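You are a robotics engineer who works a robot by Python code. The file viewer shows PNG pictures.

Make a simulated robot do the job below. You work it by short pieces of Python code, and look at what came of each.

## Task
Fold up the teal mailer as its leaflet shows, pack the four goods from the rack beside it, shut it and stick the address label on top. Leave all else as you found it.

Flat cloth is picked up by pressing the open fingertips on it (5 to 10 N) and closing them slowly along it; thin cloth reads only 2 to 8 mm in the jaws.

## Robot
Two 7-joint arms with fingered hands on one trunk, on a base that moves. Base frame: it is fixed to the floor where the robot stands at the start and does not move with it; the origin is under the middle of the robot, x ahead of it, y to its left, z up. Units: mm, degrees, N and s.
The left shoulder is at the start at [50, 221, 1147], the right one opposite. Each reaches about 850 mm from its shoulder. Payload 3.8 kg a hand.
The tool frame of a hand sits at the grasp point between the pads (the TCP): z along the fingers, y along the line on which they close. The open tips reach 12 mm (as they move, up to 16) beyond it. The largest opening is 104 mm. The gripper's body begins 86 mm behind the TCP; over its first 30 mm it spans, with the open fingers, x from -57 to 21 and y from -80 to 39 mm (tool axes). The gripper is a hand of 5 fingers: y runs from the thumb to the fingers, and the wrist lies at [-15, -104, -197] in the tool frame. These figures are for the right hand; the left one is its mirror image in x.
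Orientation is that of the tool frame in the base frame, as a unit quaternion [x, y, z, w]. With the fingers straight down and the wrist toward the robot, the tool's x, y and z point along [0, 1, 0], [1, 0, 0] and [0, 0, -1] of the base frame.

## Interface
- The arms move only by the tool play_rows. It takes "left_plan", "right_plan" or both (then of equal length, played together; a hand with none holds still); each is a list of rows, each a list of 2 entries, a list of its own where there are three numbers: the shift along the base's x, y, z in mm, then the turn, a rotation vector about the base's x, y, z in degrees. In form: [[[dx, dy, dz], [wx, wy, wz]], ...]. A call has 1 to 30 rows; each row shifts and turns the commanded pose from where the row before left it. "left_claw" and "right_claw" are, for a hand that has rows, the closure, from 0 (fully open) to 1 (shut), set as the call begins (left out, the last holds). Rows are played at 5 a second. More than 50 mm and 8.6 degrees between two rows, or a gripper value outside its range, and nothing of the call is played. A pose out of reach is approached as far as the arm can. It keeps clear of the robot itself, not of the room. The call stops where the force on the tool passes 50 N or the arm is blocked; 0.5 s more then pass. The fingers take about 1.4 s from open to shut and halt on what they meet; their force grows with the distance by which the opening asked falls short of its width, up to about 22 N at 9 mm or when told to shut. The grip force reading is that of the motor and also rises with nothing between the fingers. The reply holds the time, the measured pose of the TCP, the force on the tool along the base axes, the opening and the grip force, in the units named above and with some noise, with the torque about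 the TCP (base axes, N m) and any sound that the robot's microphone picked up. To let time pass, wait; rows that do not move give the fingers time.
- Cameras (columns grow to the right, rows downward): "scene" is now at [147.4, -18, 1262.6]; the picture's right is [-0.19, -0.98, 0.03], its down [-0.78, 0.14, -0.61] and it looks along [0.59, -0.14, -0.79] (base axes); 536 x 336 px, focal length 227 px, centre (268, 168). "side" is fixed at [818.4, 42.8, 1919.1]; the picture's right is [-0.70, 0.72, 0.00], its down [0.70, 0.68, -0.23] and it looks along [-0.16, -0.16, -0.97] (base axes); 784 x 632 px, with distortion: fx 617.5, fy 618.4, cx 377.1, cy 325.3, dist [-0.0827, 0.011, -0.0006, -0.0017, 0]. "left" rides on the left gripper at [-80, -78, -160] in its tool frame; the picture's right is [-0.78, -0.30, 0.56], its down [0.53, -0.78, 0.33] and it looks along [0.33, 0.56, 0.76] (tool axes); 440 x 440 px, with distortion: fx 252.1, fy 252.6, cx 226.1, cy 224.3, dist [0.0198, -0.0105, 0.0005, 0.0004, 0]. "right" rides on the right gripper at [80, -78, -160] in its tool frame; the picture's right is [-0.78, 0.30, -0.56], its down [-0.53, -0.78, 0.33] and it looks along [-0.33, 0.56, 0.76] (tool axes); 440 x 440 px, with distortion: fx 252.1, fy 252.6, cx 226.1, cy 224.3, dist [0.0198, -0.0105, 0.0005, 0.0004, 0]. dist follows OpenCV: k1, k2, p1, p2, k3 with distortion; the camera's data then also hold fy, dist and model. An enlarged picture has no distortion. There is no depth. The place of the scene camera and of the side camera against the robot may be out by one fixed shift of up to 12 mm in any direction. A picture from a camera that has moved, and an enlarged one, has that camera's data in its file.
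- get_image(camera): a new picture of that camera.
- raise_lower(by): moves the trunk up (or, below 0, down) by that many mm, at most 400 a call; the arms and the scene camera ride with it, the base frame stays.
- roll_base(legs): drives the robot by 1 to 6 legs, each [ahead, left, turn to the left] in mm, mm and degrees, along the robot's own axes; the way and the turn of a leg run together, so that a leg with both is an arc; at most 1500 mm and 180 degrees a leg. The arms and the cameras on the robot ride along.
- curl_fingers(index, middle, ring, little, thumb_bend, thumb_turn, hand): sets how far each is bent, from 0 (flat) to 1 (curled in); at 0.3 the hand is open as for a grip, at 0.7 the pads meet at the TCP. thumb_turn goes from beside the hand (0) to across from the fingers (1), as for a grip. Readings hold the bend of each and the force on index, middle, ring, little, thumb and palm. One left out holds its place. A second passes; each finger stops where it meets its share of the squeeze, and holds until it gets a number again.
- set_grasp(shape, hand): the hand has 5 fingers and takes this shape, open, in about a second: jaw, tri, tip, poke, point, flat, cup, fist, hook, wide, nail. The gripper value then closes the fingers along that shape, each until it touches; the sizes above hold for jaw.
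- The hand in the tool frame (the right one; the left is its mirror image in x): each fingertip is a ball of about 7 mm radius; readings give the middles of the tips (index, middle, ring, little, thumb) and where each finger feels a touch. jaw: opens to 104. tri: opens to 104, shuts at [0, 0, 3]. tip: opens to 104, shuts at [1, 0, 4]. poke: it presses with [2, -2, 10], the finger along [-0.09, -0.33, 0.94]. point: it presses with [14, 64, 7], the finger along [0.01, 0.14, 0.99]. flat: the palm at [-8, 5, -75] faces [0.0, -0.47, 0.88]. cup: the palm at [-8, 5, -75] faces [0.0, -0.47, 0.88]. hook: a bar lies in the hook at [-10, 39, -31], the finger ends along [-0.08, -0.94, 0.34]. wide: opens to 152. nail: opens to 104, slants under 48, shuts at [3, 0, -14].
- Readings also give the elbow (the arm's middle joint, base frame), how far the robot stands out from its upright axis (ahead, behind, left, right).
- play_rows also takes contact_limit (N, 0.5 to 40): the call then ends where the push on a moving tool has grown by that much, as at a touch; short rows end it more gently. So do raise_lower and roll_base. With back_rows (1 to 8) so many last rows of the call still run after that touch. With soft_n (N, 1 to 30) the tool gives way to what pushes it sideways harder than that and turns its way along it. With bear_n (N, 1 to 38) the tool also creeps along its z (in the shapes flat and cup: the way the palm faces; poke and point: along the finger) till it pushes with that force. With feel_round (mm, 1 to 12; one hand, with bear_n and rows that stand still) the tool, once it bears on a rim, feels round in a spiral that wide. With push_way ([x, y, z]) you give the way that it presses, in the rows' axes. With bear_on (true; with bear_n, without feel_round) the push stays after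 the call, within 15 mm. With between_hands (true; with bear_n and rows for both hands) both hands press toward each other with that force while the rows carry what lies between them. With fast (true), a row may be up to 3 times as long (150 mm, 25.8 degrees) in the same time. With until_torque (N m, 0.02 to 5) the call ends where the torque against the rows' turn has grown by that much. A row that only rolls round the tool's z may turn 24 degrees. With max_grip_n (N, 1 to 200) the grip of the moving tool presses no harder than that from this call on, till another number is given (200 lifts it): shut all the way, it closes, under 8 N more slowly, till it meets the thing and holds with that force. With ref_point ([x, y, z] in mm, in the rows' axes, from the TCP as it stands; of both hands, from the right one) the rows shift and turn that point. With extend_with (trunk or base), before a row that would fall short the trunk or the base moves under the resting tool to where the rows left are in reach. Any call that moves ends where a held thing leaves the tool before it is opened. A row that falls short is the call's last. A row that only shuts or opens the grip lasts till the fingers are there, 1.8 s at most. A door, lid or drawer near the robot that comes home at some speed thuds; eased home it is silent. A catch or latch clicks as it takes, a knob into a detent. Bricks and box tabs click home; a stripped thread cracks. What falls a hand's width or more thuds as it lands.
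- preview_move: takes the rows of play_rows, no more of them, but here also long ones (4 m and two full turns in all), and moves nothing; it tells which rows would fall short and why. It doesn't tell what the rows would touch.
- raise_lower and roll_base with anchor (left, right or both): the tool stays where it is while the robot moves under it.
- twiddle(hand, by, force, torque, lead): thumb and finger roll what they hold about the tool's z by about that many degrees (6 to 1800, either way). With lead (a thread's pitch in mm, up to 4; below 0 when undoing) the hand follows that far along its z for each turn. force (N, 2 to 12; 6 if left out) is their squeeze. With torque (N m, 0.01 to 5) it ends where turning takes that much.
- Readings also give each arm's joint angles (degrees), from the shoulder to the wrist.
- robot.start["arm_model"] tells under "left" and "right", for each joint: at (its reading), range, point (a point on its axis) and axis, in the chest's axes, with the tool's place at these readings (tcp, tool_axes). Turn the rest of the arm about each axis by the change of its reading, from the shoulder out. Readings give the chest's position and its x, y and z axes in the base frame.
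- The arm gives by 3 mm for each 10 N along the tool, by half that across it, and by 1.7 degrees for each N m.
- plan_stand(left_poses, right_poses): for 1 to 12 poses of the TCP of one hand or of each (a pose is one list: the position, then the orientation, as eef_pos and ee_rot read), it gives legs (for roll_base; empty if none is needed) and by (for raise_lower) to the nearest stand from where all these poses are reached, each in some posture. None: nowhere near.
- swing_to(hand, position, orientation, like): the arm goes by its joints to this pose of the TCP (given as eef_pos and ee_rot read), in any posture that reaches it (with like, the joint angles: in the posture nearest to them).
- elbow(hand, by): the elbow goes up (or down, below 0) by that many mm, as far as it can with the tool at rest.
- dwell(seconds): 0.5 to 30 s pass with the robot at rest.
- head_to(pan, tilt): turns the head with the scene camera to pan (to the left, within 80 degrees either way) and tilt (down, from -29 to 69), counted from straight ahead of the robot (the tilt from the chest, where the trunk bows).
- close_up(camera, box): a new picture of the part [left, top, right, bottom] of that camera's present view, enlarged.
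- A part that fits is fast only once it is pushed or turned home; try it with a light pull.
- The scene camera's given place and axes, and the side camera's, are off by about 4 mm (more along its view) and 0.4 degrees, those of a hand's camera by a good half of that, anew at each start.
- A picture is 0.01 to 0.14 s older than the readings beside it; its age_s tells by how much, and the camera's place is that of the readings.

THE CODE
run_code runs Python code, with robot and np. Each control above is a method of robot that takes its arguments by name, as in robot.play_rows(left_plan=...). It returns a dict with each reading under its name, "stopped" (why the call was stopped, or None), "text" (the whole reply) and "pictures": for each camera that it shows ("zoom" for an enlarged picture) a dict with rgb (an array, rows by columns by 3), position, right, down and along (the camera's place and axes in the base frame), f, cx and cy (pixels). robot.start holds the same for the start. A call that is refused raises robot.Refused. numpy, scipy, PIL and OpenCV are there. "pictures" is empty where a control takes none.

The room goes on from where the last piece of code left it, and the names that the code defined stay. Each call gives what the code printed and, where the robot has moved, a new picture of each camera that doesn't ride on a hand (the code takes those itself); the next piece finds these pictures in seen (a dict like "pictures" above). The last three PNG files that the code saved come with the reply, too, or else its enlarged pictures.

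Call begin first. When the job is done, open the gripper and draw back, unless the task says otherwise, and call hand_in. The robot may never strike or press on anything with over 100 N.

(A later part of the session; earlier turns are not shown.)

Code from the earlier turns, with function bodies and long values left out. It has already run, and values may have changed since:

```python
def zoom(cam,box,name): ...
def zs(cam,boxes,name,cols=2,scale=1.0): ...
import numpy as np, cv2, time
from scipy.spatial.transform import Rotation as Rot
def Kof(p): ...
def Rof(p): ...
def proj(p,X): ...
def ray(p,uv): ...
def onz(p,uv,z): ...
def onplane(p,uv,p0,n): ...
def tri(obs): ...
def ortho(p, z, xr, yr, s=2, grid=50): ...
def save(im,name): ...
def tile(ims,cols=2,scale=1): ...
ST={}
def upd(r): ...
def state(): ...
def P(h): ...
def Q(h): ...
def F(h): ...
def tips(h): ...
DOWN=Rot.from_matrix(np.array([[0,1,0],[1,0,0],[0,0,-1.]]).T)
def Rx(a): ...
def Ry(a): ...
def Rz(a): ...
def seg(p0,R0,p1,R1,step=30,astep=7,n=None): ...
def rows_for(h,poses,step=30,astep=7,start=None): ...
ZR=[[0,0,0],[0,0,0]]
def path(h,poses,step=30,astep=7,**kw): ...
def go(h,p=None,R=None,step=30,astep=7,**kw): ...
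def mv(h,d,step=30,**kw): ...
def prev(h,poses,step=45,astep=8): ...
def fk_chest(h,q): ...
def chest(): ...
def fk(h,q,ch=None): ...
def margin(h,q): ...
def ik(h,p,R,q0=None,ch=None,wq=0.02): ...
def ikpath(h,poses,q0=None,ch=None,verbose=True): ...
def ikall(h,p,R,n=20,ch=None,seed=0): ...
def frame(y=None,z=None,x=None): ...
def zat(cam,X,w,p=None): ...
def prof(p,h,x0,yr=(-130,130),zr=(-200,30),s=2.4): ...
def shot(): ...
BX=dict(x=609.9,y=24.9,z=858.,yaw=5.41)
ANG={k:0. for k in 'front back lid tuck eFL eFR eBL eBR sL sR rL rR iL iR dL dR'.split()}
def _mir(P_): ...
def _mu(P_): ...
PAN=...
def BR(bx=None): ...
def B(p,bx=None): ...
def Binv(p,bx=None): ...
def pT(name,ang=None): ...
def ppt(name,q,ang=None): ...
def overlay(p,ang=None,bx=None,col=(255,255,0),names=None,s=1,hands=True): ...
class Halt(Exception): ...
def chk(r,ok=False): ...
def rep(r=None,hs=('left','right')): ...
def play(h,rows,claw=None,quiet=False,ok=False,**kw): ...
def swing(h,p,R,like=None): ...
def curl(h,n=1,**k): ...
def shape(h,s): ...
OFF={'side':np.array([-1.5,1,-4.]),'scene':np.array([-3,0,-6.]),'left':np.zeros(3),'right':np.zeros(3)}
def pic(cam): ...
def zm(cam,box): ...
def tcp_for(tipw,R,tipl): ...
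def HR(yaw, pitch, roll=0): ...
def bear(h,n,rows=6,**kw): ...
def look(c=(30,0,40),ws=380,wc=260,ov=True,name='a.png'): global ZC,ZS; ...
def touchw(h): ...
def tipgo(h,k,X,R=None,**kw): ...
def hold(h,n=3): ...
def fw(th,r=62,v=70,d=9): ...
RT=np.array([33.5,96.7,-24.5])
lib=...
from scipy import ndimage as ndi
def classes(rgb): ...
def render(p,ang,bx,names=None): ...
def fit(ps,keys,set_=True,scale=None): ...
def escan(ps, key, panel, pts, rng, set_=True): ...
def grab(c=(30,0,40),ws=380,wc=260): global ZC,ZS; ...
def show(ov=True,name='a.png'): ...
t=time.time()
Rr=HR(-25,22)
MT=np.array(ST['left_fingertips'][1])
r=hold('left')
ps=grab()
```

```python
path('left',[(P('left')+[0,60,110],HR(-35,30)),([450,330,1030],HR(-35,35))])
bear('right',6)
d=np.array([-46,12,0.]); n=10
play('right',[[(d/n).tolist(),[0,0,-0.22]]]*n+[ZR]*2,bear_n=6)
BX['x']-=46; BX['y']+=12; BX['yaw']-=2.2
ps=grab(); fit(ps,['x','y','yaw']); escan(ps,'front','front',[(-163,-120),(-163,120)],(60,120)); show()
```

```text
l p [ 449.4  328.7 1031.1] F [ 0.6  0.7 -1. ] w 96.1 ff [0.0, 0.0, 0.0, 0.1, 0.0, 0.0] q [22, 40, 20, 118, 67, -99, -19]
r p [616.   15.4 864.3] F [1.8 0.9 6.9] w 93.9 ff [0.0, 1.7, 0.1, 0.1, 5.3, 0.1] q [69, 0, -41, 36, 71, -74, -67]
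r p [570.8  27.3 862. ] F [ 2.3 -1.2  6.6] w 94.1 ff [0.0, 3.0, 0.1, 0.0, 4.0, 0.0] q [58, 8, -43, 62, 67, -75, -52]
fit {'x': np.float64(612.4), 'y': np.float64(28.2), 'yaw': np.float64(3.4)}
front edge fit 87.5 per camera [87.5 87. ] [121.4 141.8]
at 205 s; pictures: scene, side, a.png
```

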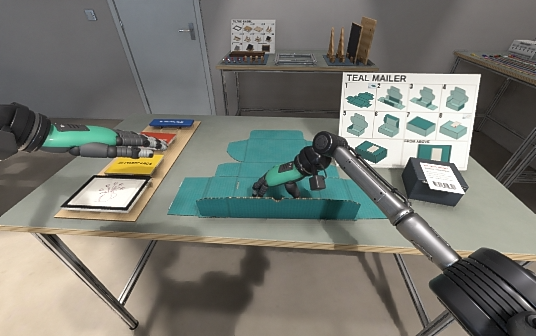

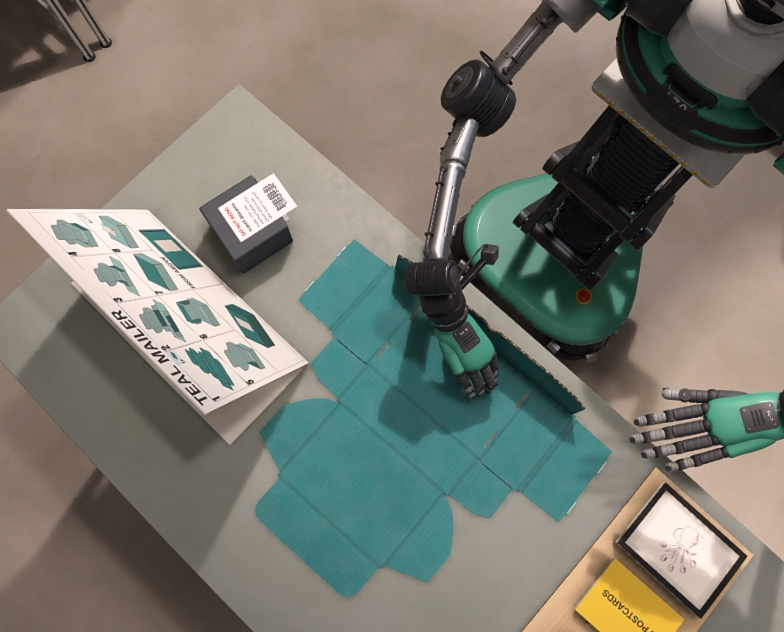

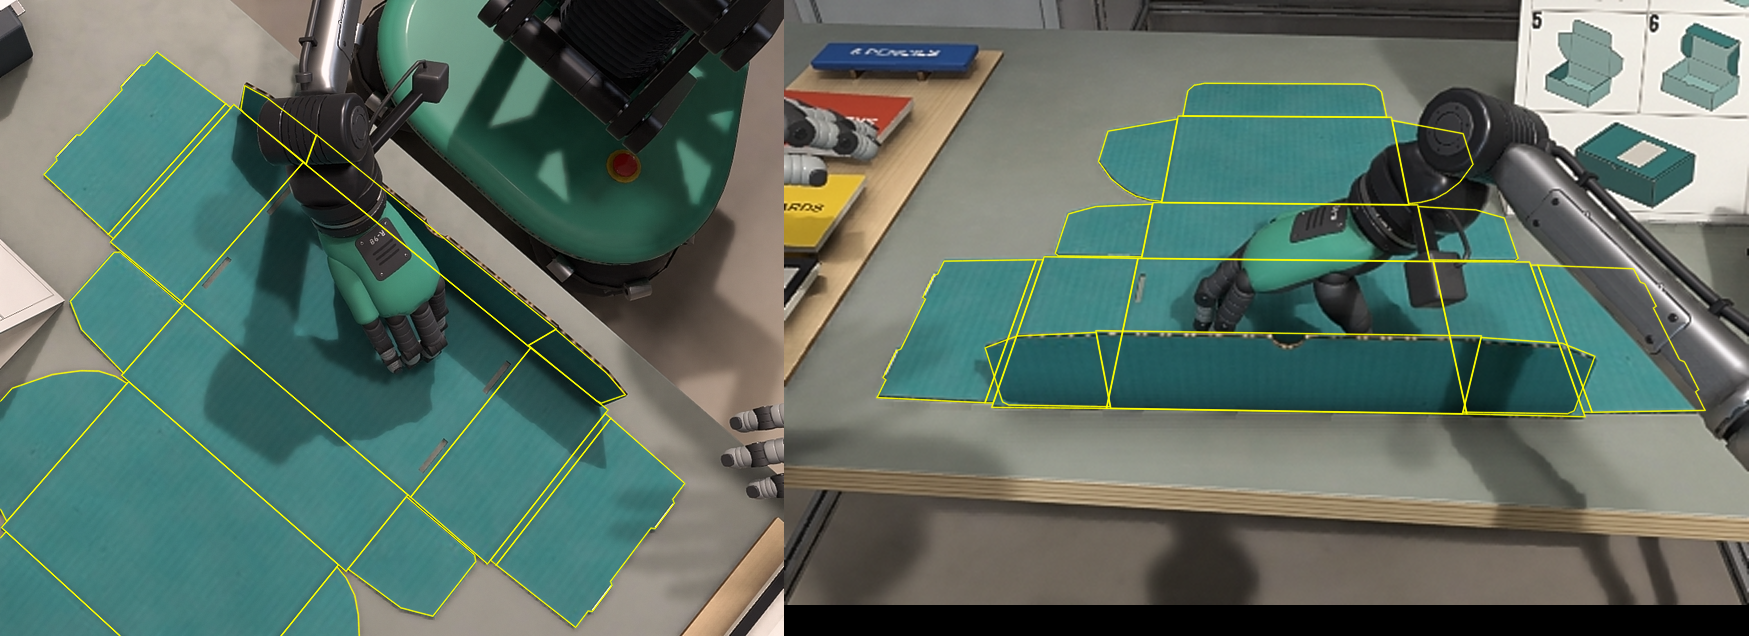

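```python
mv('right',[0,0,40],step=10); 
go('right',[470,-40,1020],Rz(30)*DOWN)
go('left',[380,380,1060],HR(-45,30))
r=upd(robot.roll_base(legs=[[110,30,0]])); rep(r); print(ST['robot x, y, heading'],ST['chest position'],ST['stands out'])
upd(robot.head_to(pan=5,tilt=40))
BXn=dict(BX); BXn.update(x=570,y=40,yaw=1.0)
MT=np.array([10.5,105,-17.5])
poses=[]
for th in (0,30,60,90,117):
    t=np.radians(th); Rr=HR(-88,22,-180+th); r_=100
    X=B([82.5+r_*np.cos(t)+9*np.sin(t),85,max(7,r_*np.sin(t)-9*np.cos(t))],BXn)
    poses.append((tcp_for(X,Rr,MT),Rr))
s=ikall('left',*poses[0],n=12)
for m,q,pts in s[:4]: print(round(m),np.round(q),pts[3],pts[5])
if s: ikpath('left',poses,s[0][1])
```

```text
r p [568.3  25.9 897.9] F [ 0.6 -0.9 -0.2] w 101.9 ff [0.0, 0.0, 0.0, 0.0, 0.0, 0.1] q [60, 9, -42, 66, 67, -78, -48]
r p [ 467.5  -39.5 1021.9] F [-0.4 -0.5  0.6] w 104.1 ff [0.0, 0.1, 0.0, 0.1, 0.0, 0.0] q [51, 24, -37, 119, 41, -99, 26]
l p [ 377.7  377.9 1061.2] F [-0.6 -0.4  0.7] w 96.1 ff [0.0, 0.1, 0.1, 0.0, 0.0, 0.0] q [6, 47, 41, 119, 91, -100, -30]
l p [ 487.1  407.4 1060.1] F [-0.3  0.  -0.3] w 96.1 ff [0.1, 0.1, 0.0, 0.1, 0.0, 0.0] q [6, 47, 41, 119, 91, -100, -30]
r p [ 578.7   -7.9 1020.8] F [ 0.1 -0.3 -0.1] w 104.1 ff [0.0, 0.1, 0.0, 0.0, 0.0, 0.0] q [52, 24, -37, 119, 41, -99, 25]
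[108.0, 29.4, 0.1] [108.5, 29.0, 1189.0] [552.0, 367.0, 539.0, 392.0]
at 215 s; pictures: scene, side
```

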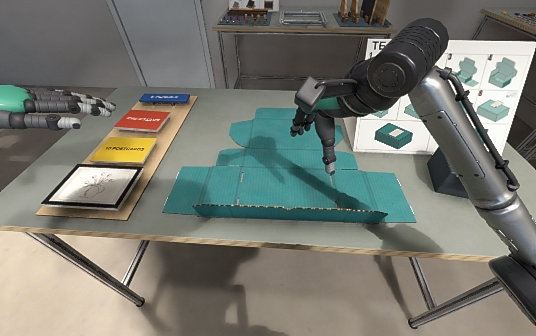

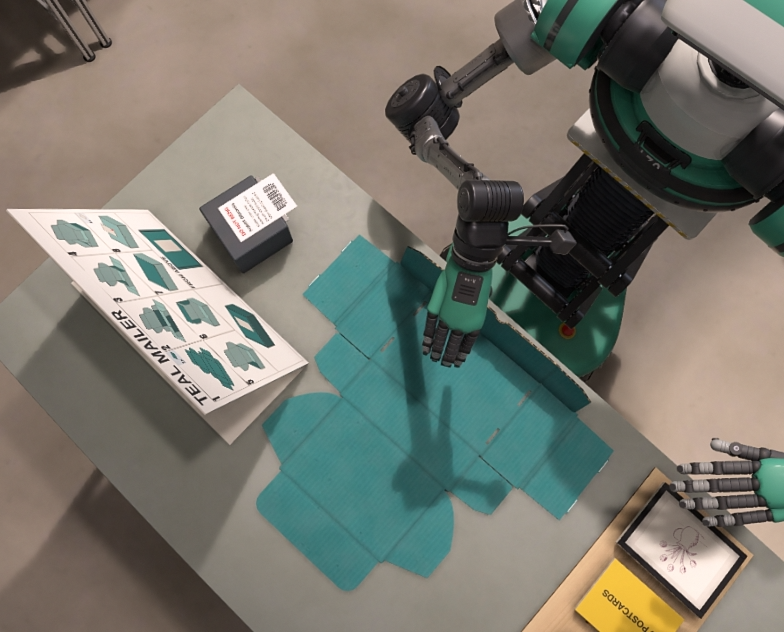

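```python
ps=grab(); fit(ps,['x','y','yaw','front']); escan(ps,'front','front',[(-163,-120),(-163,120)],(60,120)); show()
S=pic('side'); C0=dict(robot.start['pictures']['scene']); C0['position']=C0['position']+OFF['scene']
D1=zat('side',[630,-420,900],150); D2=zat('scene',[630,-420,900],110)
save(tile([D1,cv2.resize(D2['rgb'],None,fx=1.46,fy=1.46)],2),'b.png')
print(onz(S,[[8,209],[205,414]],1120), onz(S,[[307,364],[233,442],[146,208]],851))
print(onz(S,[[570,137],[690,237]],950))
```

```text
fit {'x': np.float64(604.4), 'y': np.float64(27.7), 'yaw': np.float64(2.3), 'front': np.float64(77.5)}
front edge fit 78.0 per camera [68. 76.] [118.  149.9]
[[ 928.8 -579.9 1120. ]
 [ 923.3 -161.7 1120. ]] [[ 775.1 -166.9  851. ]
 [ 957.8 -161.7  851. ]
 [ 779.7 -595.   851. ]]
[[ 177.3 -103.4  950. ]
 [ 175.3  164.6  950. ]]
at 215 s; pictures: a.png, b.png
```

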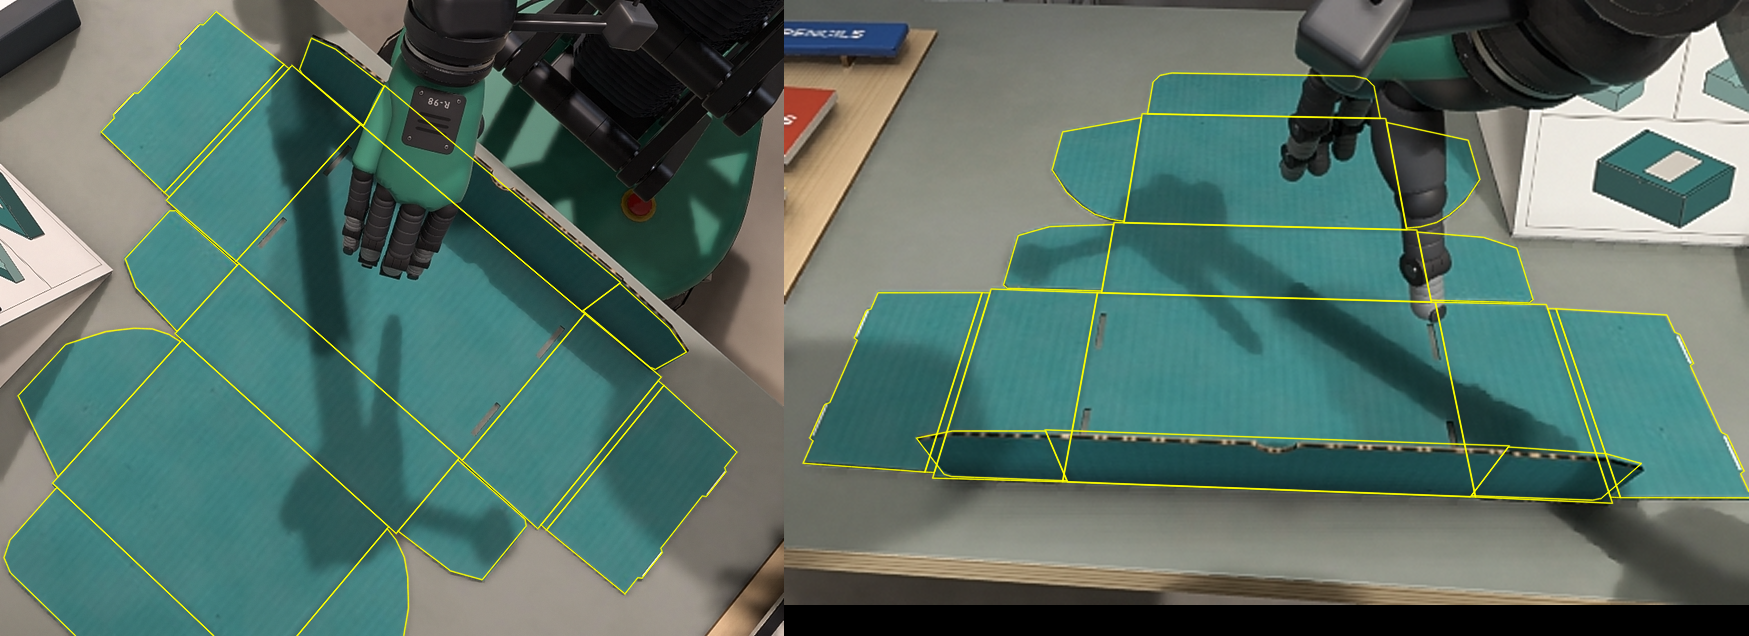

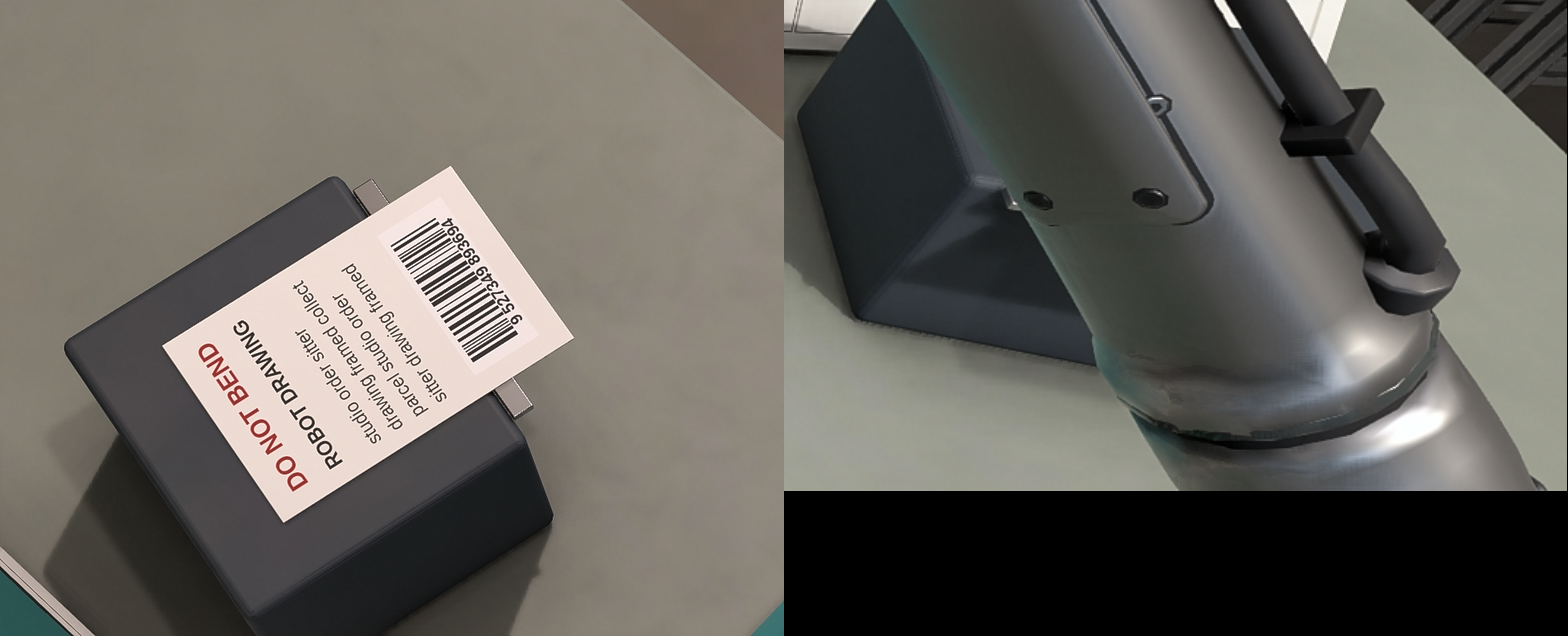

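```python
b0=onz(D1,[[553,518]],850.5)[0]
for z in (910,920,930,940): print(z,b0,onz(D1,[[527,445],[335,176],[64,348],[255,622]],z).tolist())
lib=r'''
from matplotlib.path import Path as _MP
'''
lib=r'''
_MCP=np.array([[-9,25,-83],[11,27,-83],[29,24,-86],[45,17,-88],[-10,-32,-100.]])
_LN=[(47,27,17),(52,30,18),(50,29,18),(42,23,16),(52,34,20)]
def _chain(a,t,L,bulge):
    d=t-a; D=np.linalg.norm(d); e=d/D; n=bulge-e*(bulge@e); n/=np.linalg.norm(n)+1e-9
    lo,hi=0,2.0
    for _ in range(16):
        k=(lo+hi)/2; z=L[0]+L[1]*np.exp(-1j*k)+L[2]*np.exp(-1.8j*k)
        if abs(z)>D: lo=k
        else: hi=k
    r=np.exp(-1j*np.angle(z)); p1=L[0]*r; p2=(L[0]+L[1]*np.exp(-1j*k))*r
    return [a,a+e*p1.real+n*p1.imag,a+e*p2.real+n*p2.imag,t]
def hand_model(h,ft=None):
    ft=np.array(ST[h+'_fingertips'] if ft is None else ft,float).copy(); m=1 if h=='left' else -1
    if h=='right': ft[:,0]*=-1
    S=[];N=[]
    for i,nm in enumerate(['index','middle','ring','little','thumb']):
        if i<4:
            d=ft[i]-_MCP[i]; bul=np.array([0,d[2],-d[1]])
        else: bul=np.array([-0.35,-0.8,0.45]) if ft[4,0]>-25 else np.array([-1,-0.3,0.1])
        c=_chain(_MCP[i],ft[i],_LN[i],bul)
        for j in range(3):
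            n=int(np.ceil(_LN[i][j]/8))
            for t in np.arange(n)/n:
                S.append([*(c[j]+(c[j+1]-c[j])*t),(14 if (i==4 and j==0) else 8.5)]); N.append(nm+str(j))
        S.append([*ft[i],7.5]); N.append(nm+'_tip')
    for x in (-5,15,38):
        for t in np.linspace(0,1,6):
            S.append([15+(x-15)*(0.6+0.4*t),-50+68*t,-118+32*t,15]); N.append('palm')
    for t in np.linspace(0,1,4): S.append([15,-62-42*t,-141-56*t,38+10*t]); N.append('wrist')
    S.append([-88,-90,-177,30]); N.append('camera'); S.append([-45,-95,-195,15]); N.append('camera')
    S=np.array(S); S[:,0]*=m
    return S,N
def _pdist(X,poly):
    poly=np.array(poly,float); q=X[:,:2]; d=np.full(len(X),1e9); ins=np.zeros(len(X),bool)
    for a,b in zip(poly,np.roll(poly,-1,0)):
        e=b-a; t=np.clip((q-a)@e/(e@e),0,1); d=np.minimum(d,np.linalg.norm(q-a-t[:,None]*e,axis=1))
        if abs(e[1])>1e-9: ins^=((a[1]>q[:,1])!=(b[1]>q[:,1]))&(q[:,0]<a[0]+(q[:,1]-a[1])*e[0]/e[1])
    d[ins]=0
    return np.hypot(d,X[:,2]+0.8)-0.8
def _bdist(X,lo,hi):
    d=np.maximum(np.array(lo)-X,X-np.array(hi)); return np.linalg.norm(np.maximum(d,0),axis=1)+np.minimum(d.max(1),0)
OBS={'table':([465,-700,825],[1270,750,850.4]),'rack':([485,388,850],[1080,620,856]),'goods':([495,405,850],[1060,605,885]),'dispenser':([585,-485,850],[755,-345,935])}
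def clear(h,p,R,ang=None,bx=None,ft=None,q=None,hm=None,other=True):
    S,N=hm or hand_model(h,ft); X=np.array(p)+R.apply(S[:,:3]); rad=S[:,3]; N=list(N)
    if q is not None:
        pts=fk(h,q)[2]; A=np.linspace(pts[5],pts[3],8)[1:]; X=np.vstack([X,A]); rad=np.r_[rad,[32]*6,60]; N+=['forearm']*6+['elbow']
    out={}
    def add(k,d):
        i=d.argmin(); out[k]=(float(d[i]),N[i])
    Xb=Binv(X,bx)
    for n in PAN:
        Rp,t=pT(n,ang); add(n,_pdist((Xb-t)@Rp,PAN[n][3])-rad)
    for k,(lo,hi) in OBS.items(): add(k,_bdist(X,lo,hi)-rad)
    e=np.array([0.48,0,0.877]); Y=X-[775,0,851]; add('leaflet',_bdist(np.c_[Y@e,Y[:,1],Y@[0.877,0,-0.48]],[0,-595,0],[310,-162,60])-rad)
    if other:
        o='left' if h=='right' else 'right'; S2,N2=_OH[o]; 
        D=np.linalg.norm(X[:,None]-S2[None,:,:3],axis=2)-S2[None,:,3]; add('otherarm',D.min(1)-rad)
    return out
_OH={}
def _upd_other():
    for o in ('left','right'):
        S,N=hand_model(o); X=P(o)+Q(o).apply(S[:,:3]); pts=fk(o,np.array(ST[o+'_joint angles']))[2]; A=np.linspace(pts[5],pts[3],8)[1:]
        _OH[o]=(np.c_[np.vstack([X,A]),np.r_[S[:,3],[32]*6,60]],N)
def check(h,poses,lim=10,ang=None,bx=None,ft=None,start=True,doik=True,step=12,other=True,q0=None):
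    _upd_other(); hm=hand_model(h,ft); res=[]
    if start: p,R=P(h),Q(h)
    else: p,R=np.array(poses[0][0],float),poses[0][1]
    q=np.array(ST[h+'_joint angles'] if q0 is None else q0,float); allw=1e9
    for k,(p1,R1) in enumerate(poses):
        R1=R if R1 is None else R1; p1=p if p1 is None else np.array(p1,float)
        w=(R1*R.inv()).as_rotvec(); n=max(1,int(max(np.linalg.norm(p1-p)/step,np.degrees(np.linalg.norm(w))/5))); worst={}; emax=0; mmin=999
        an=ang[k] if isinstance(ang,list) else ang
        for i in (range(1,n+1) if not isinstance(ang,list) else [n]):
            pi=p+(p1-p)*i/n; Ri=Rot.from_rotvec(w*i/n)*R
            if doik and (i%3==0 or i==n):
                q,e,a,_=ik(h,pi,Ri,q); emax=max(emax,e); mmin=min(mmin,margin(h,q).min())
            for kk,(d,nm) in clear(h,pi,Ri,an,bx,q=q if doik and (i%3==0 or i==n) else None,hm=hm,other=other).items():
                if d<lim and (kk not in worst or d<worst[kk][0]): worst[kk]=(d,nm)
        print(k,np.round(p1),('q %s err %.0f marg %.0f'%(np.round(q).astype(int).tolist(),emax,mmin)) if doik else '',' '.join('%s:%s %.0f'%(a,b[1],b[0]) for a,b in worst.items()))
        allw=min([allw]+[b[0] for b in worst.values()]); p,R=p1,R1
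    return allw
def safe(h,poses,lim=4,**kw):
    w=check(h,poses,lim=10,doik=False)
    if w<lim: raise Halt('clearance %.0f'%w)
    return path(h,poses,**kw)
'''
open('lib7.py','w').write(lib); exec(lib)
state()
def drawhand(im,p,h,s=1):
    S,N=hand_model(h); X=P(h)+Q(h).apply(S[:,:3]); uv=proj(p,X); d=(X-p['position'])@p['along']
    for u,r,dd in zip(uv,S[:,3],d): cv2.circle(im,(int(u[0]*s),int(u[1]*s)),int(abs(r*p['f']/dd*s)),(255,0,255),1,cv2.LINE_AA)
    return im
z=zat('side',P('right')+[0,0,100],300); z2=pic('scene')
save(tile([drawhand(z['rgb'].copy(),z,'right'),drawhand(drawhand(cv2.resize(z2['rgb'],None,fx=1.5,fy=1.5),z2,'right',1.5),z2,'left',1.5)],2),'b.png')
upd(robot.dwell(seconds=20))
ps=grab(); escan(ps,'front','front',[(-163,-120),(-163,120)],(60,120))
```

```text
910 [ 633.7 -348.   850.5] [[631.8934079478021, -351.10551130248876, 910.0], [609.2316763179638, -469.5157405427963, 910.0], [716.8757705613613, -489.3204177100051, 910.0], [738.513911857395, -370.98768073042714, 910.0]]
920 [ 633.7 -348.   850.5] [[633.7340864081762, -347.1764941768048, 920.0], [611.297822210731, -464.4086294041753, 920.0000000000001], [717.8709375043385, -484.0162647131887, 920.0], [739.293795333095, -366.8608507559925, 920.0000000000001]]
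930 [ 633.7 -348.   850.5] [[635.5747648685502, -343.247477051121, 929.9999999999999], [613.3639681034982, -459.3015182655544, 930.0], [718.8661044473156, -478.7121117163725, 929.9999999999999], [740.073678808795, -362.7340207815579, 929.9999999999999]]
940 [ 633.7 -348.   850.5] [[637.4154433289243, -339.318459925437, 940.0], [615.4301139962655, -454.19440712693336, 940.0], [719.8612713902928, -473.40795871955623, 940.0], [740.853562284495, -358.6071908071232, 940.0]]
front edge fit 78.0 per camera [68.  76.5] [116.  149.9]
at 236 s; pictures: scene, side, b.png
```

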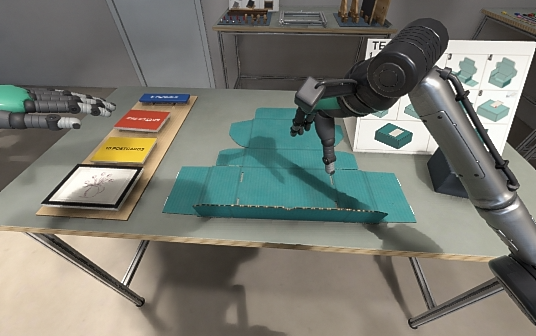

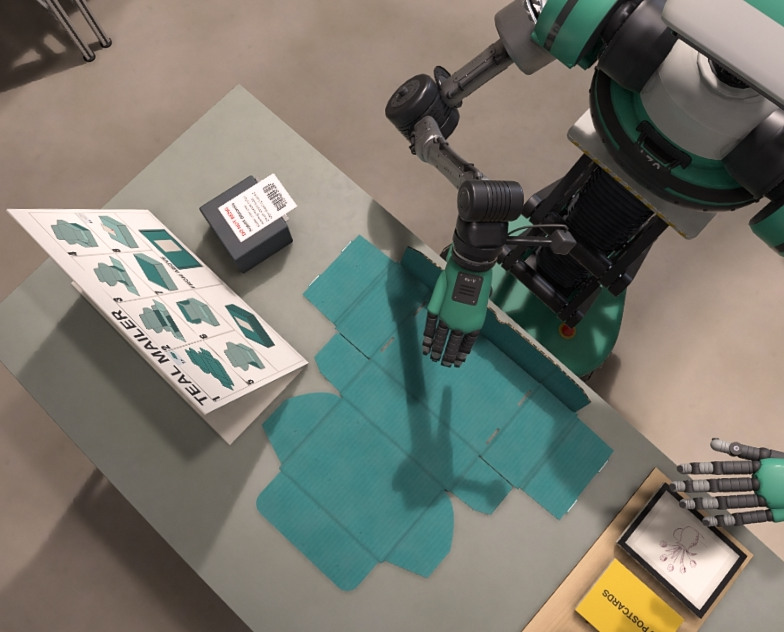

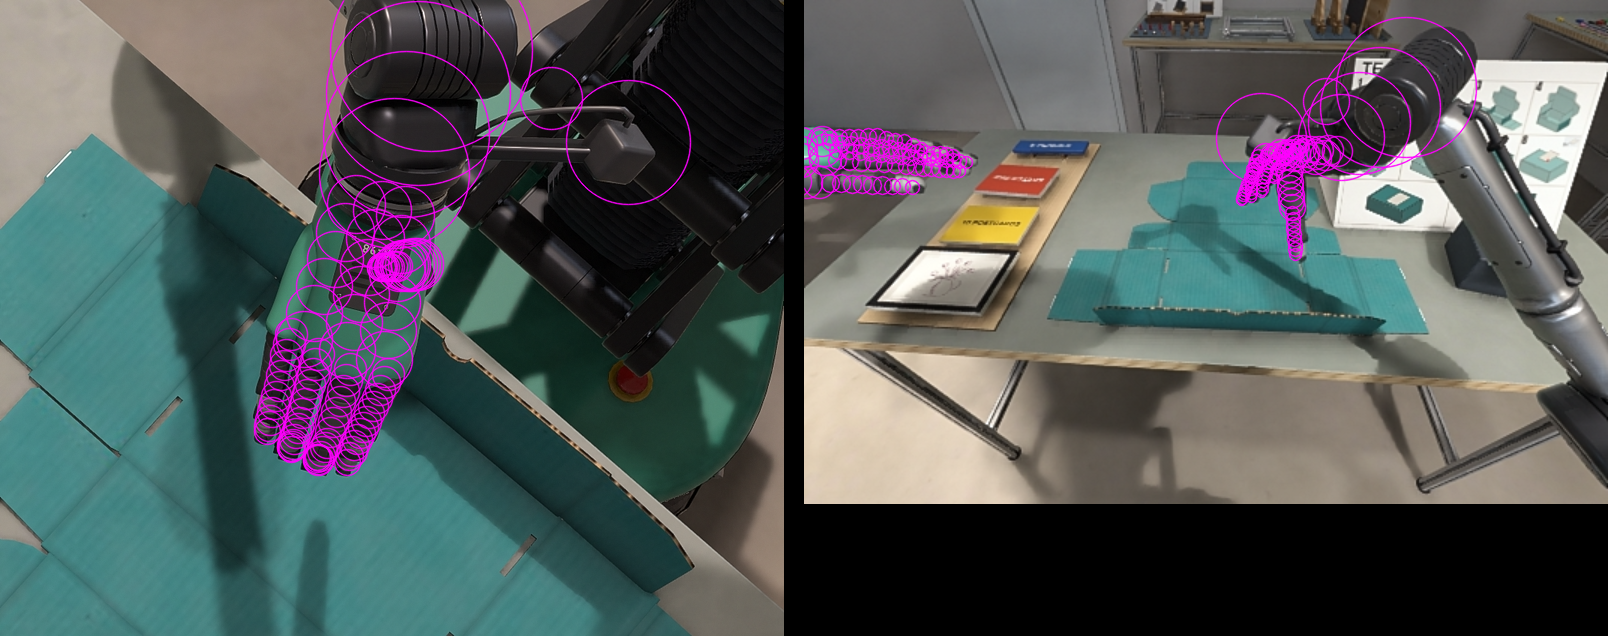

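```python
src=open('lib7.py').read().replace("S.append([-88,-90,-177,30]); N.append('camera'); S.append([-45,-95,-195,15])","S.append([-84,-83,-168,23]); N.append('camera'); S.append([-45,-80,-165,12])").replace("for x in (-5,15,38):","for x in (-5,18,43):").replace("[585,-485,850],[755,-345,935]","[575,-490,850],[745,-345,924]")
open('lib7.py','w').write(src); exec(src)
go('right',[520,-60,1070],Rz(20)*DOWN)
r=upd(robot.roll_base(legs=[[60,0,0]])); r=upd(robot.raise_lower(by=-55)); rep(r); print(ST['robot x, y, heading'],ST['chest position'],ST['stands out'])
poses=[]
for th in (0,30,60,90,117):
    t=np.radians(th); Rr=HR(-85,22,-180+th); r_=100
    X=B([82.5+r_*np.cos(t)+9*np.sin(t),85,max(7,r_*np.sin(t)-9*np.cos(t))],BXn)
    poses.append((tcp_for(X,Rr,MT),Rr))
s=ikall('left',*poses[0],n=12)
for m,q,pts in s[:6]: print(round(m),np.round(q),pts[3],pts[5])
if s: ikpath('left',poses,s[0][1])
for yw in (2,): 
    Rp_=Rz(yw)*DOWN
    ikpath('right',[(B([-90,-40,100]),Rp_),(B([-90,-40,35]),Rp_),(B([-125,-30,100]),Rp_),(B([30,-10,12],BXn),Rz(85)*DOWN)])
```

```text
r p [ 520.3  -61.2 1069.4] F [ 0.  -0.5  0. ] w 104.1 ff [0.0, 0.1, 0.0, 0.1, 0.0, 0.1] q [57, 35, -34, 133, 51, -108, 42]
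l p [ 545.6  408.7 1007.1] F [ 0.2  0.1 -0.1] w 96.1 ff [0.0, 0.0, 0.0, 0.1, 0.0, 0.0] q [6, 46, 45, 121, 92, -101, -30]
r p [ 580.2  -61.4 1014.6] F [-0.1  0.1  0.5] w 104.1 ff [0.0, 0.1, 0.1, 0.0, 0.1, 0.1] q [59, 33, -32, 136, 50, -112, 43]
[163.6, 30.0, -0.1] [184.4, 30.6, 1133.9] [490.0, 339.0, 539.0, 436.0]
51 [  83.   51.  -93.   70.   -6.   64. -106.] [ 422.   459.5 1067.9] [724.2 382.9 961.9]
51 [  79.   51.  -87.   70.  -11.   64. -103.] [ 418.5  459.5 1057.1] [724.2 382.9 961.9]
51 [  76.   51.  -82.   70.  -14.   64. -102.] [ 416.   459.  1049.1] [724.2 382.9 961.9]
39 [ 49.  37. -31.  70. -54.  76. -83.] [396.8 417.4 958.3] [724.2 382.9 961.8]
37 [ 50.  38. -32.  69. 127. -76.  96.] [397.1 419.9 961. ] [724.2 382.9 961.8]
24 [ 43.  20.  -3.  70. -81.  91. -77.] [400.  350.1 914.7] [724.2 382.9 961.8]
[759. 162. 960.] q [  83   51  -93   70   -6   64 -106] err 0.0 0.0 marg 51 elbow [ 422.  460. 1068.] wrist [724. 383. 962.]
[707. 160. 990.] q [  84   55  -89   75  -13   68 -129] err 0.0 0.0 marg 43 elbow [ 410.  473. 1076.] wrist [716. 384. 995.]
[ 640.  166. 1006.] q [  84   62  -85   88  -20   69 -150] err 0.0 0.0 marg 22 elbow [ 380.  497. 1088.] wrist [ 685.  384. 1034.]
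[574. 179. 987.] q [  55   67  -49  101  -39   73 -165] err 0.0 0.0 marg 7 elbow [ 335.  511. 1046.] wrist [ 638.  383. 1051.]
[530. 193. 945.] q [  22   30    6  111  -80  105 -172] err 0.1 0.0 marg 0 elbow [305. 398. 887.] wrist [ 594.  382. 1045.]
[516. -16. 952.] q [  89   39  -77  144   54 -106   93] err 2.3 0.6 marg 0 elbow [ 466. -351. 1090.] wrist [ 416.  -31. 1150.]
[516. -16. 887.] q [  84   41  -88  144   40 -100   96] err 1.0 0.2 marg 0 elbow [ 456. -359. 1065.] wrist [ 413.  -33. 1084.]
[481.  -7. 952.] q [ 106   33  -89  144   65 -102  106] err 11.9 3.3 marg 0 elbow [ 483. -324. 1161.] wrist [ 392.   -8. 1155.]
[600.  31. 864.] q [ 79  42 -78 110  88 -59 -22] err 0.0 0.0 marg 34 elbow [ 448. -363. 1050.] wrist [ 606.  -75. 1061.]
at 240 s; pictures: scene, side
```

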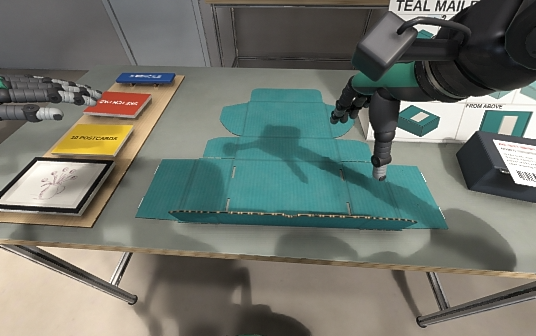

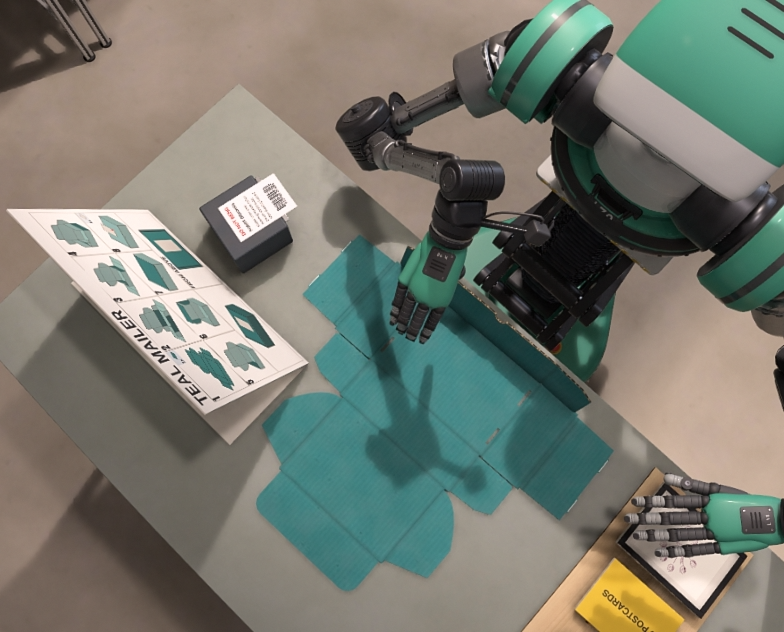

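```python
r=upd(robot.roll_base(legs=[[-45,-10,0]])); rep(r); print(ST['robot x, y, heading'],ST['chest position'],ST['stands out'])
Rp_=Rz(2.3)*DOWN
check('right',[(B([-100,0,130]),Rp_),(B([-93,0,40]),Rp_)])
ikpath('right',[(B([-93,0,40]),Rp_),(B([-93,0,100]),Rp_),(B([-125,12,100]),Rp_)])
Rl=HR(-85,22,-180)
pl=[([560,420,1080],HR(-70,25,-90)),(tcp_for(B([182,260,70],BXn),Rl,MT),Rl),(tcp_for(B([182,230,10],BXn),Rl,MT),Rl)]
check('left',pl,bx=BXn)
q=ikpath('left',pl+poses)
```

```text
l p [ 503.   398.1 1005.4] F [ 1.2  0.7 -0.4] w 96.1 ff [0.0, 0.0, 0.0, 0.0, 0.1, 0.1] q [6, 46, 45, 121, 92, -101, -30]
r p [ 538.8  -69.7 1014.4] F [ 0.  -0.2  0.6] w 104.1 ff [0.0, 0.0, 0.0, 0.1, 0.0, 0.0] q [59, 34, -32, 136, 50, -112, 43]
[124.0, 18.5, 0.1] [141.4, 19.1, 1133.2] [492.0, 365.0, 539.0, 436.0]
0 [504.  24. 982.] q [102, 29, -82, 132, 61, -101, 96] err 0 marg 8 
1 [511.  24. 892.] q [95, 30, -94, 132, 46, -94, 99] err 0 marg 11 
[511.  24. 892.] q [  72   28  -76  132   33 -106   85] err 0.0 0.0 marg 9 elbow [ 425. -314. 1010.] wrist [ 408.    5. 1089.]
[511.  24. 952.] q [  93   29  -81  132   53 -103   93] err 0.0 0.0 marg 12 elbow [ 449. -318. 1103.] wrist [ 408.    5. 1149.]
[479.  35. 952.] q [ 102   26  -87  135   58 -101  103] err 0.0 0.0 marg 9 elbow [ 456. -303. 1140.] wrist [ 375.   16. 1149.]
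0 [ 560.  420. 1080.] q [60, 74, -32, 66, 140, -104, 14] err 0 marg 11 
1 [ 755.  337. 1023.] q [86, 36, -66, 11, 150, -107, 79] err 6 marg 4 
2 [756. 307. 963.] q [80, 33, -65, 11, 149, -103, 74] err 5 marg 9 table:middle_tip 2
[ 560  420 1080] q [  51   66  -11   66  129 -109   20] err 0.0 0.0 marg 6 elbow [ 283.  506. 1054.] wrist [ 571.  631. 1154.]
[ 755.  337. 1023.] q [  83   34  -39   11  124 -109   81] err 6.1 1.6 marg 6 elbow [ 429.  389. 1079.] wrist [ 709.  554. 1027.]
[756. 307. 963.] q [  78   31  -41   11  127 -105   75] err 5.3 1.5 marg 9 elbow [ 430.  375. 1051.] wrist [711. 525. 968.]
[759. 162. 960.] q [ 62  33 -40  51 130 -81  90] err 0.0 0.0 marg 34 elbow [396. 383. 988.] wrist [724. 383. 962.]
[707. 160. 990.] q [ 60  36 -37  59 128 -86  67] err 0.0 0.0 marg 29 elbow [387. 397. 989.] wrist [716. 384. 995.]
[ 640.  166. 1006.] q [ 55  42 -32  74 126 -88  46] err 0.0 0.0 marg 27 elbow [361. 423. 986.] wrist [ 685.  384. 1034.]
[574. 179. 987.] q [ 46  48 -26  89 123 -89  22] err 0.0 0.0 marg 26 elbow [324. 450. 979.] wrist [ 638.  383. 1051.]
[530. 193. 945.] q [ 35  53 -19 100 119 -86  -3] err 0.0 0.0 marg 29 elbow [284. 469. 974.] wrist [ 594.  382. 1045.]
at 242 s; pictures: scene, side
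```

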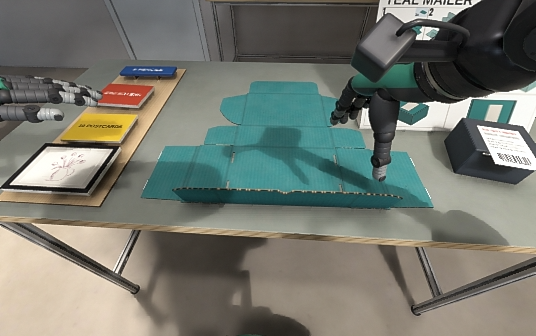

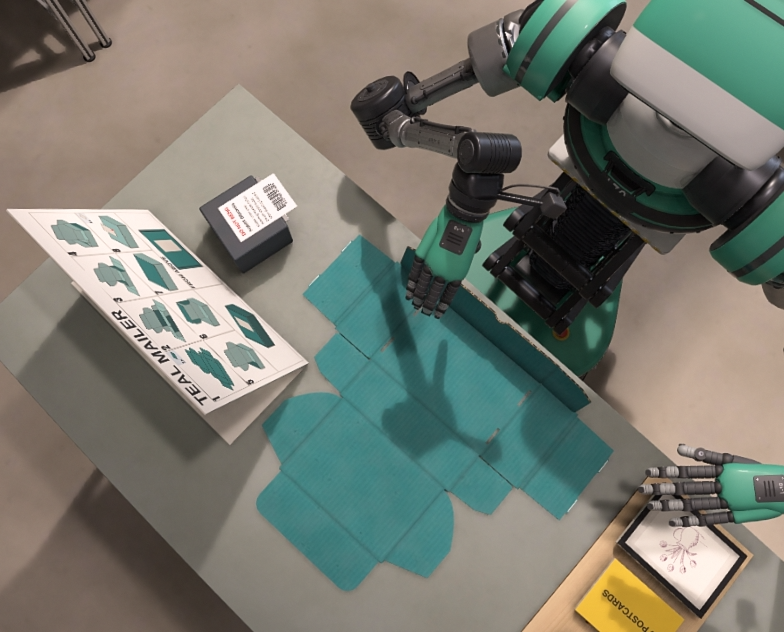

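```python
ps=grab(); fit(ps,['x','y','yaw'])
play('right',[ZR]*5,claw=0.5)
safe('right',[(B([-96,0,125]),Rp_)])
safe('right',[(B([-92,0,36]),Rp_)],step=15)
print(Binv(P('right')))
play('right',[ZR]*8,claw=1,max_grip_n=15)
print(Binv(tips('right')),ST['right_gripper_force'])
ps=grab(); fit(ps,['x','y','yaw']); show()
```

```text
fit {'x': np.float64(604.4), 'y': np.float64(27.7), 'yaw': np.float64(2.3)}
r p [ 535.4  -70.3 1014.7] F [-0.7 -0.2  0.1] w 51.7 ff [0.0, 0.0, 0.1, 0.0, 0.0, 0.0] q [59, 34, -32, 136, 50, -112, 43]
0 [508.  24. 977.]  
r p [510.6  24.9 977.5] F [ 0.2  0.3 -0.8] w 52.0 ff [0.0, 0.0, 0.0, 0.1, 0.1, 0.0] q [80, 24, -66, 131, 46, -115, 84]
0 [512.  24. 888.]  
r p [510.9  21.8 886.4] F [-0.2  0.4  0.5] w 52.1 ff [0.0, 0.1, 0.1, 0.0, 0.1, 0.1] q [83, 30, -86, 132, 40, -100, 92]
[-93.7  -2.1  34.4]
r p [510.9  22.  886.6] F [ 0.5  0.4 -0.6] w 3.5 ff [4.4, 4.0, 3.4, 0.0, 11.5, 0.0] q [83, 30, -86, 132, 40, -100, 92]
[[ -87.6    2.6   32.1]
 [ -87.7  -12.5   30.7]
 [ -88.4  -29.3   33.4]
 [ -89.2  -44.    46.8]
 [-100.6   -2.2   32.6]] 15.2
fit {'x': np.float64(597.4), 'y': np.float64(24.2), 'yaw': np.float64(-0.1)}
at 251 s; pictures: scene, side, a.png
```

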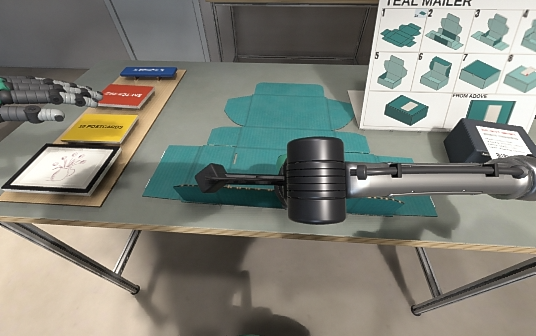

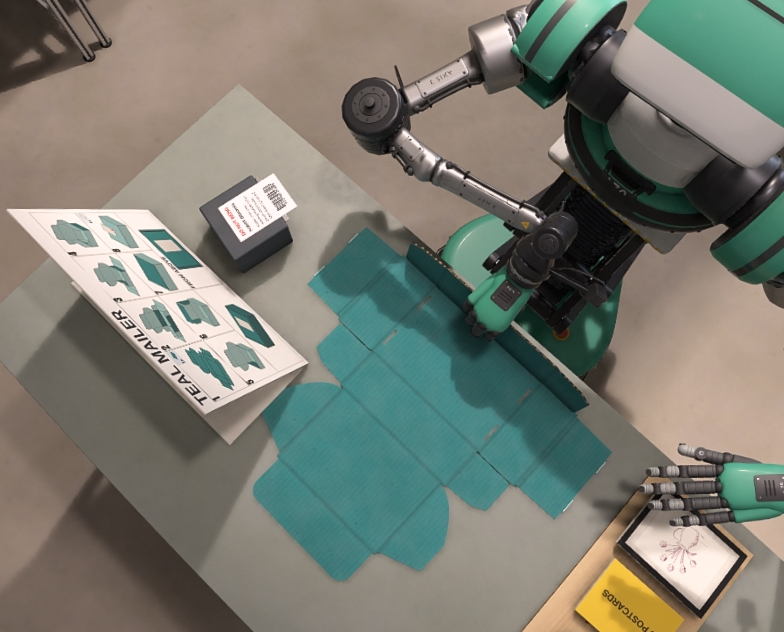

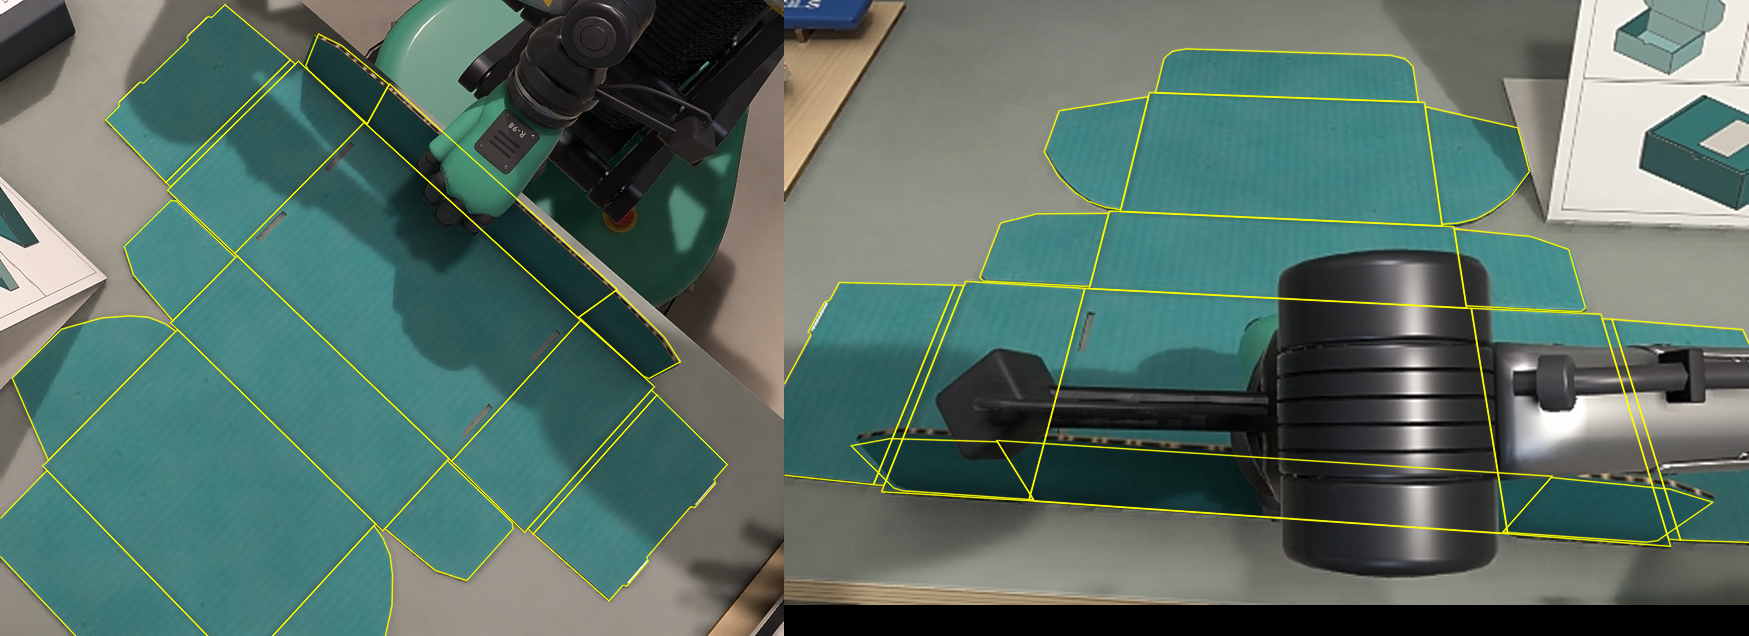

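```python
p0=P('right'); R0=Q('right')
path('right',[(p0+[-12,14,15],Rz(2)*R0),(p0+[-16,14,105],Rz(2)*R0)],step=8,astep=0.7)
hold('right'); rep()
Lp=pic('left'); save(tile([Lp,zat('left',B([150,100,30]),200,p=Lp)],2,2),'b.png')
ps=grab(); show(ov=False)
```

```text
r p [494.2  37.8 993.2] F [ 0.  -0.6 -1.3] w 3.1 ff [6.5, 3.0, 2.2, 0.0, 11.8, 0.1] q [103, 27, -81, 132, 63, -102, 96]
l p [ 502.6  398.4 1006. ] F [-0.5  0.1 -0.9] w 96.1 ff [0.0, 0.0, 0.1, 0.1, 0.1, 0.0] q [6, 46, 45, 121, 92, -101, -30]
r p [493.9  35.5 993. ] F [-0.3  0.1 -0.3] w 3.1 ff [6.5, 3.0, 2.2, 0.0, 11.8, 0.0] q [103, 27, -81, 132, 63, -102, 96]
at 255 s; pictures: scene, side, b.png, a.png
```

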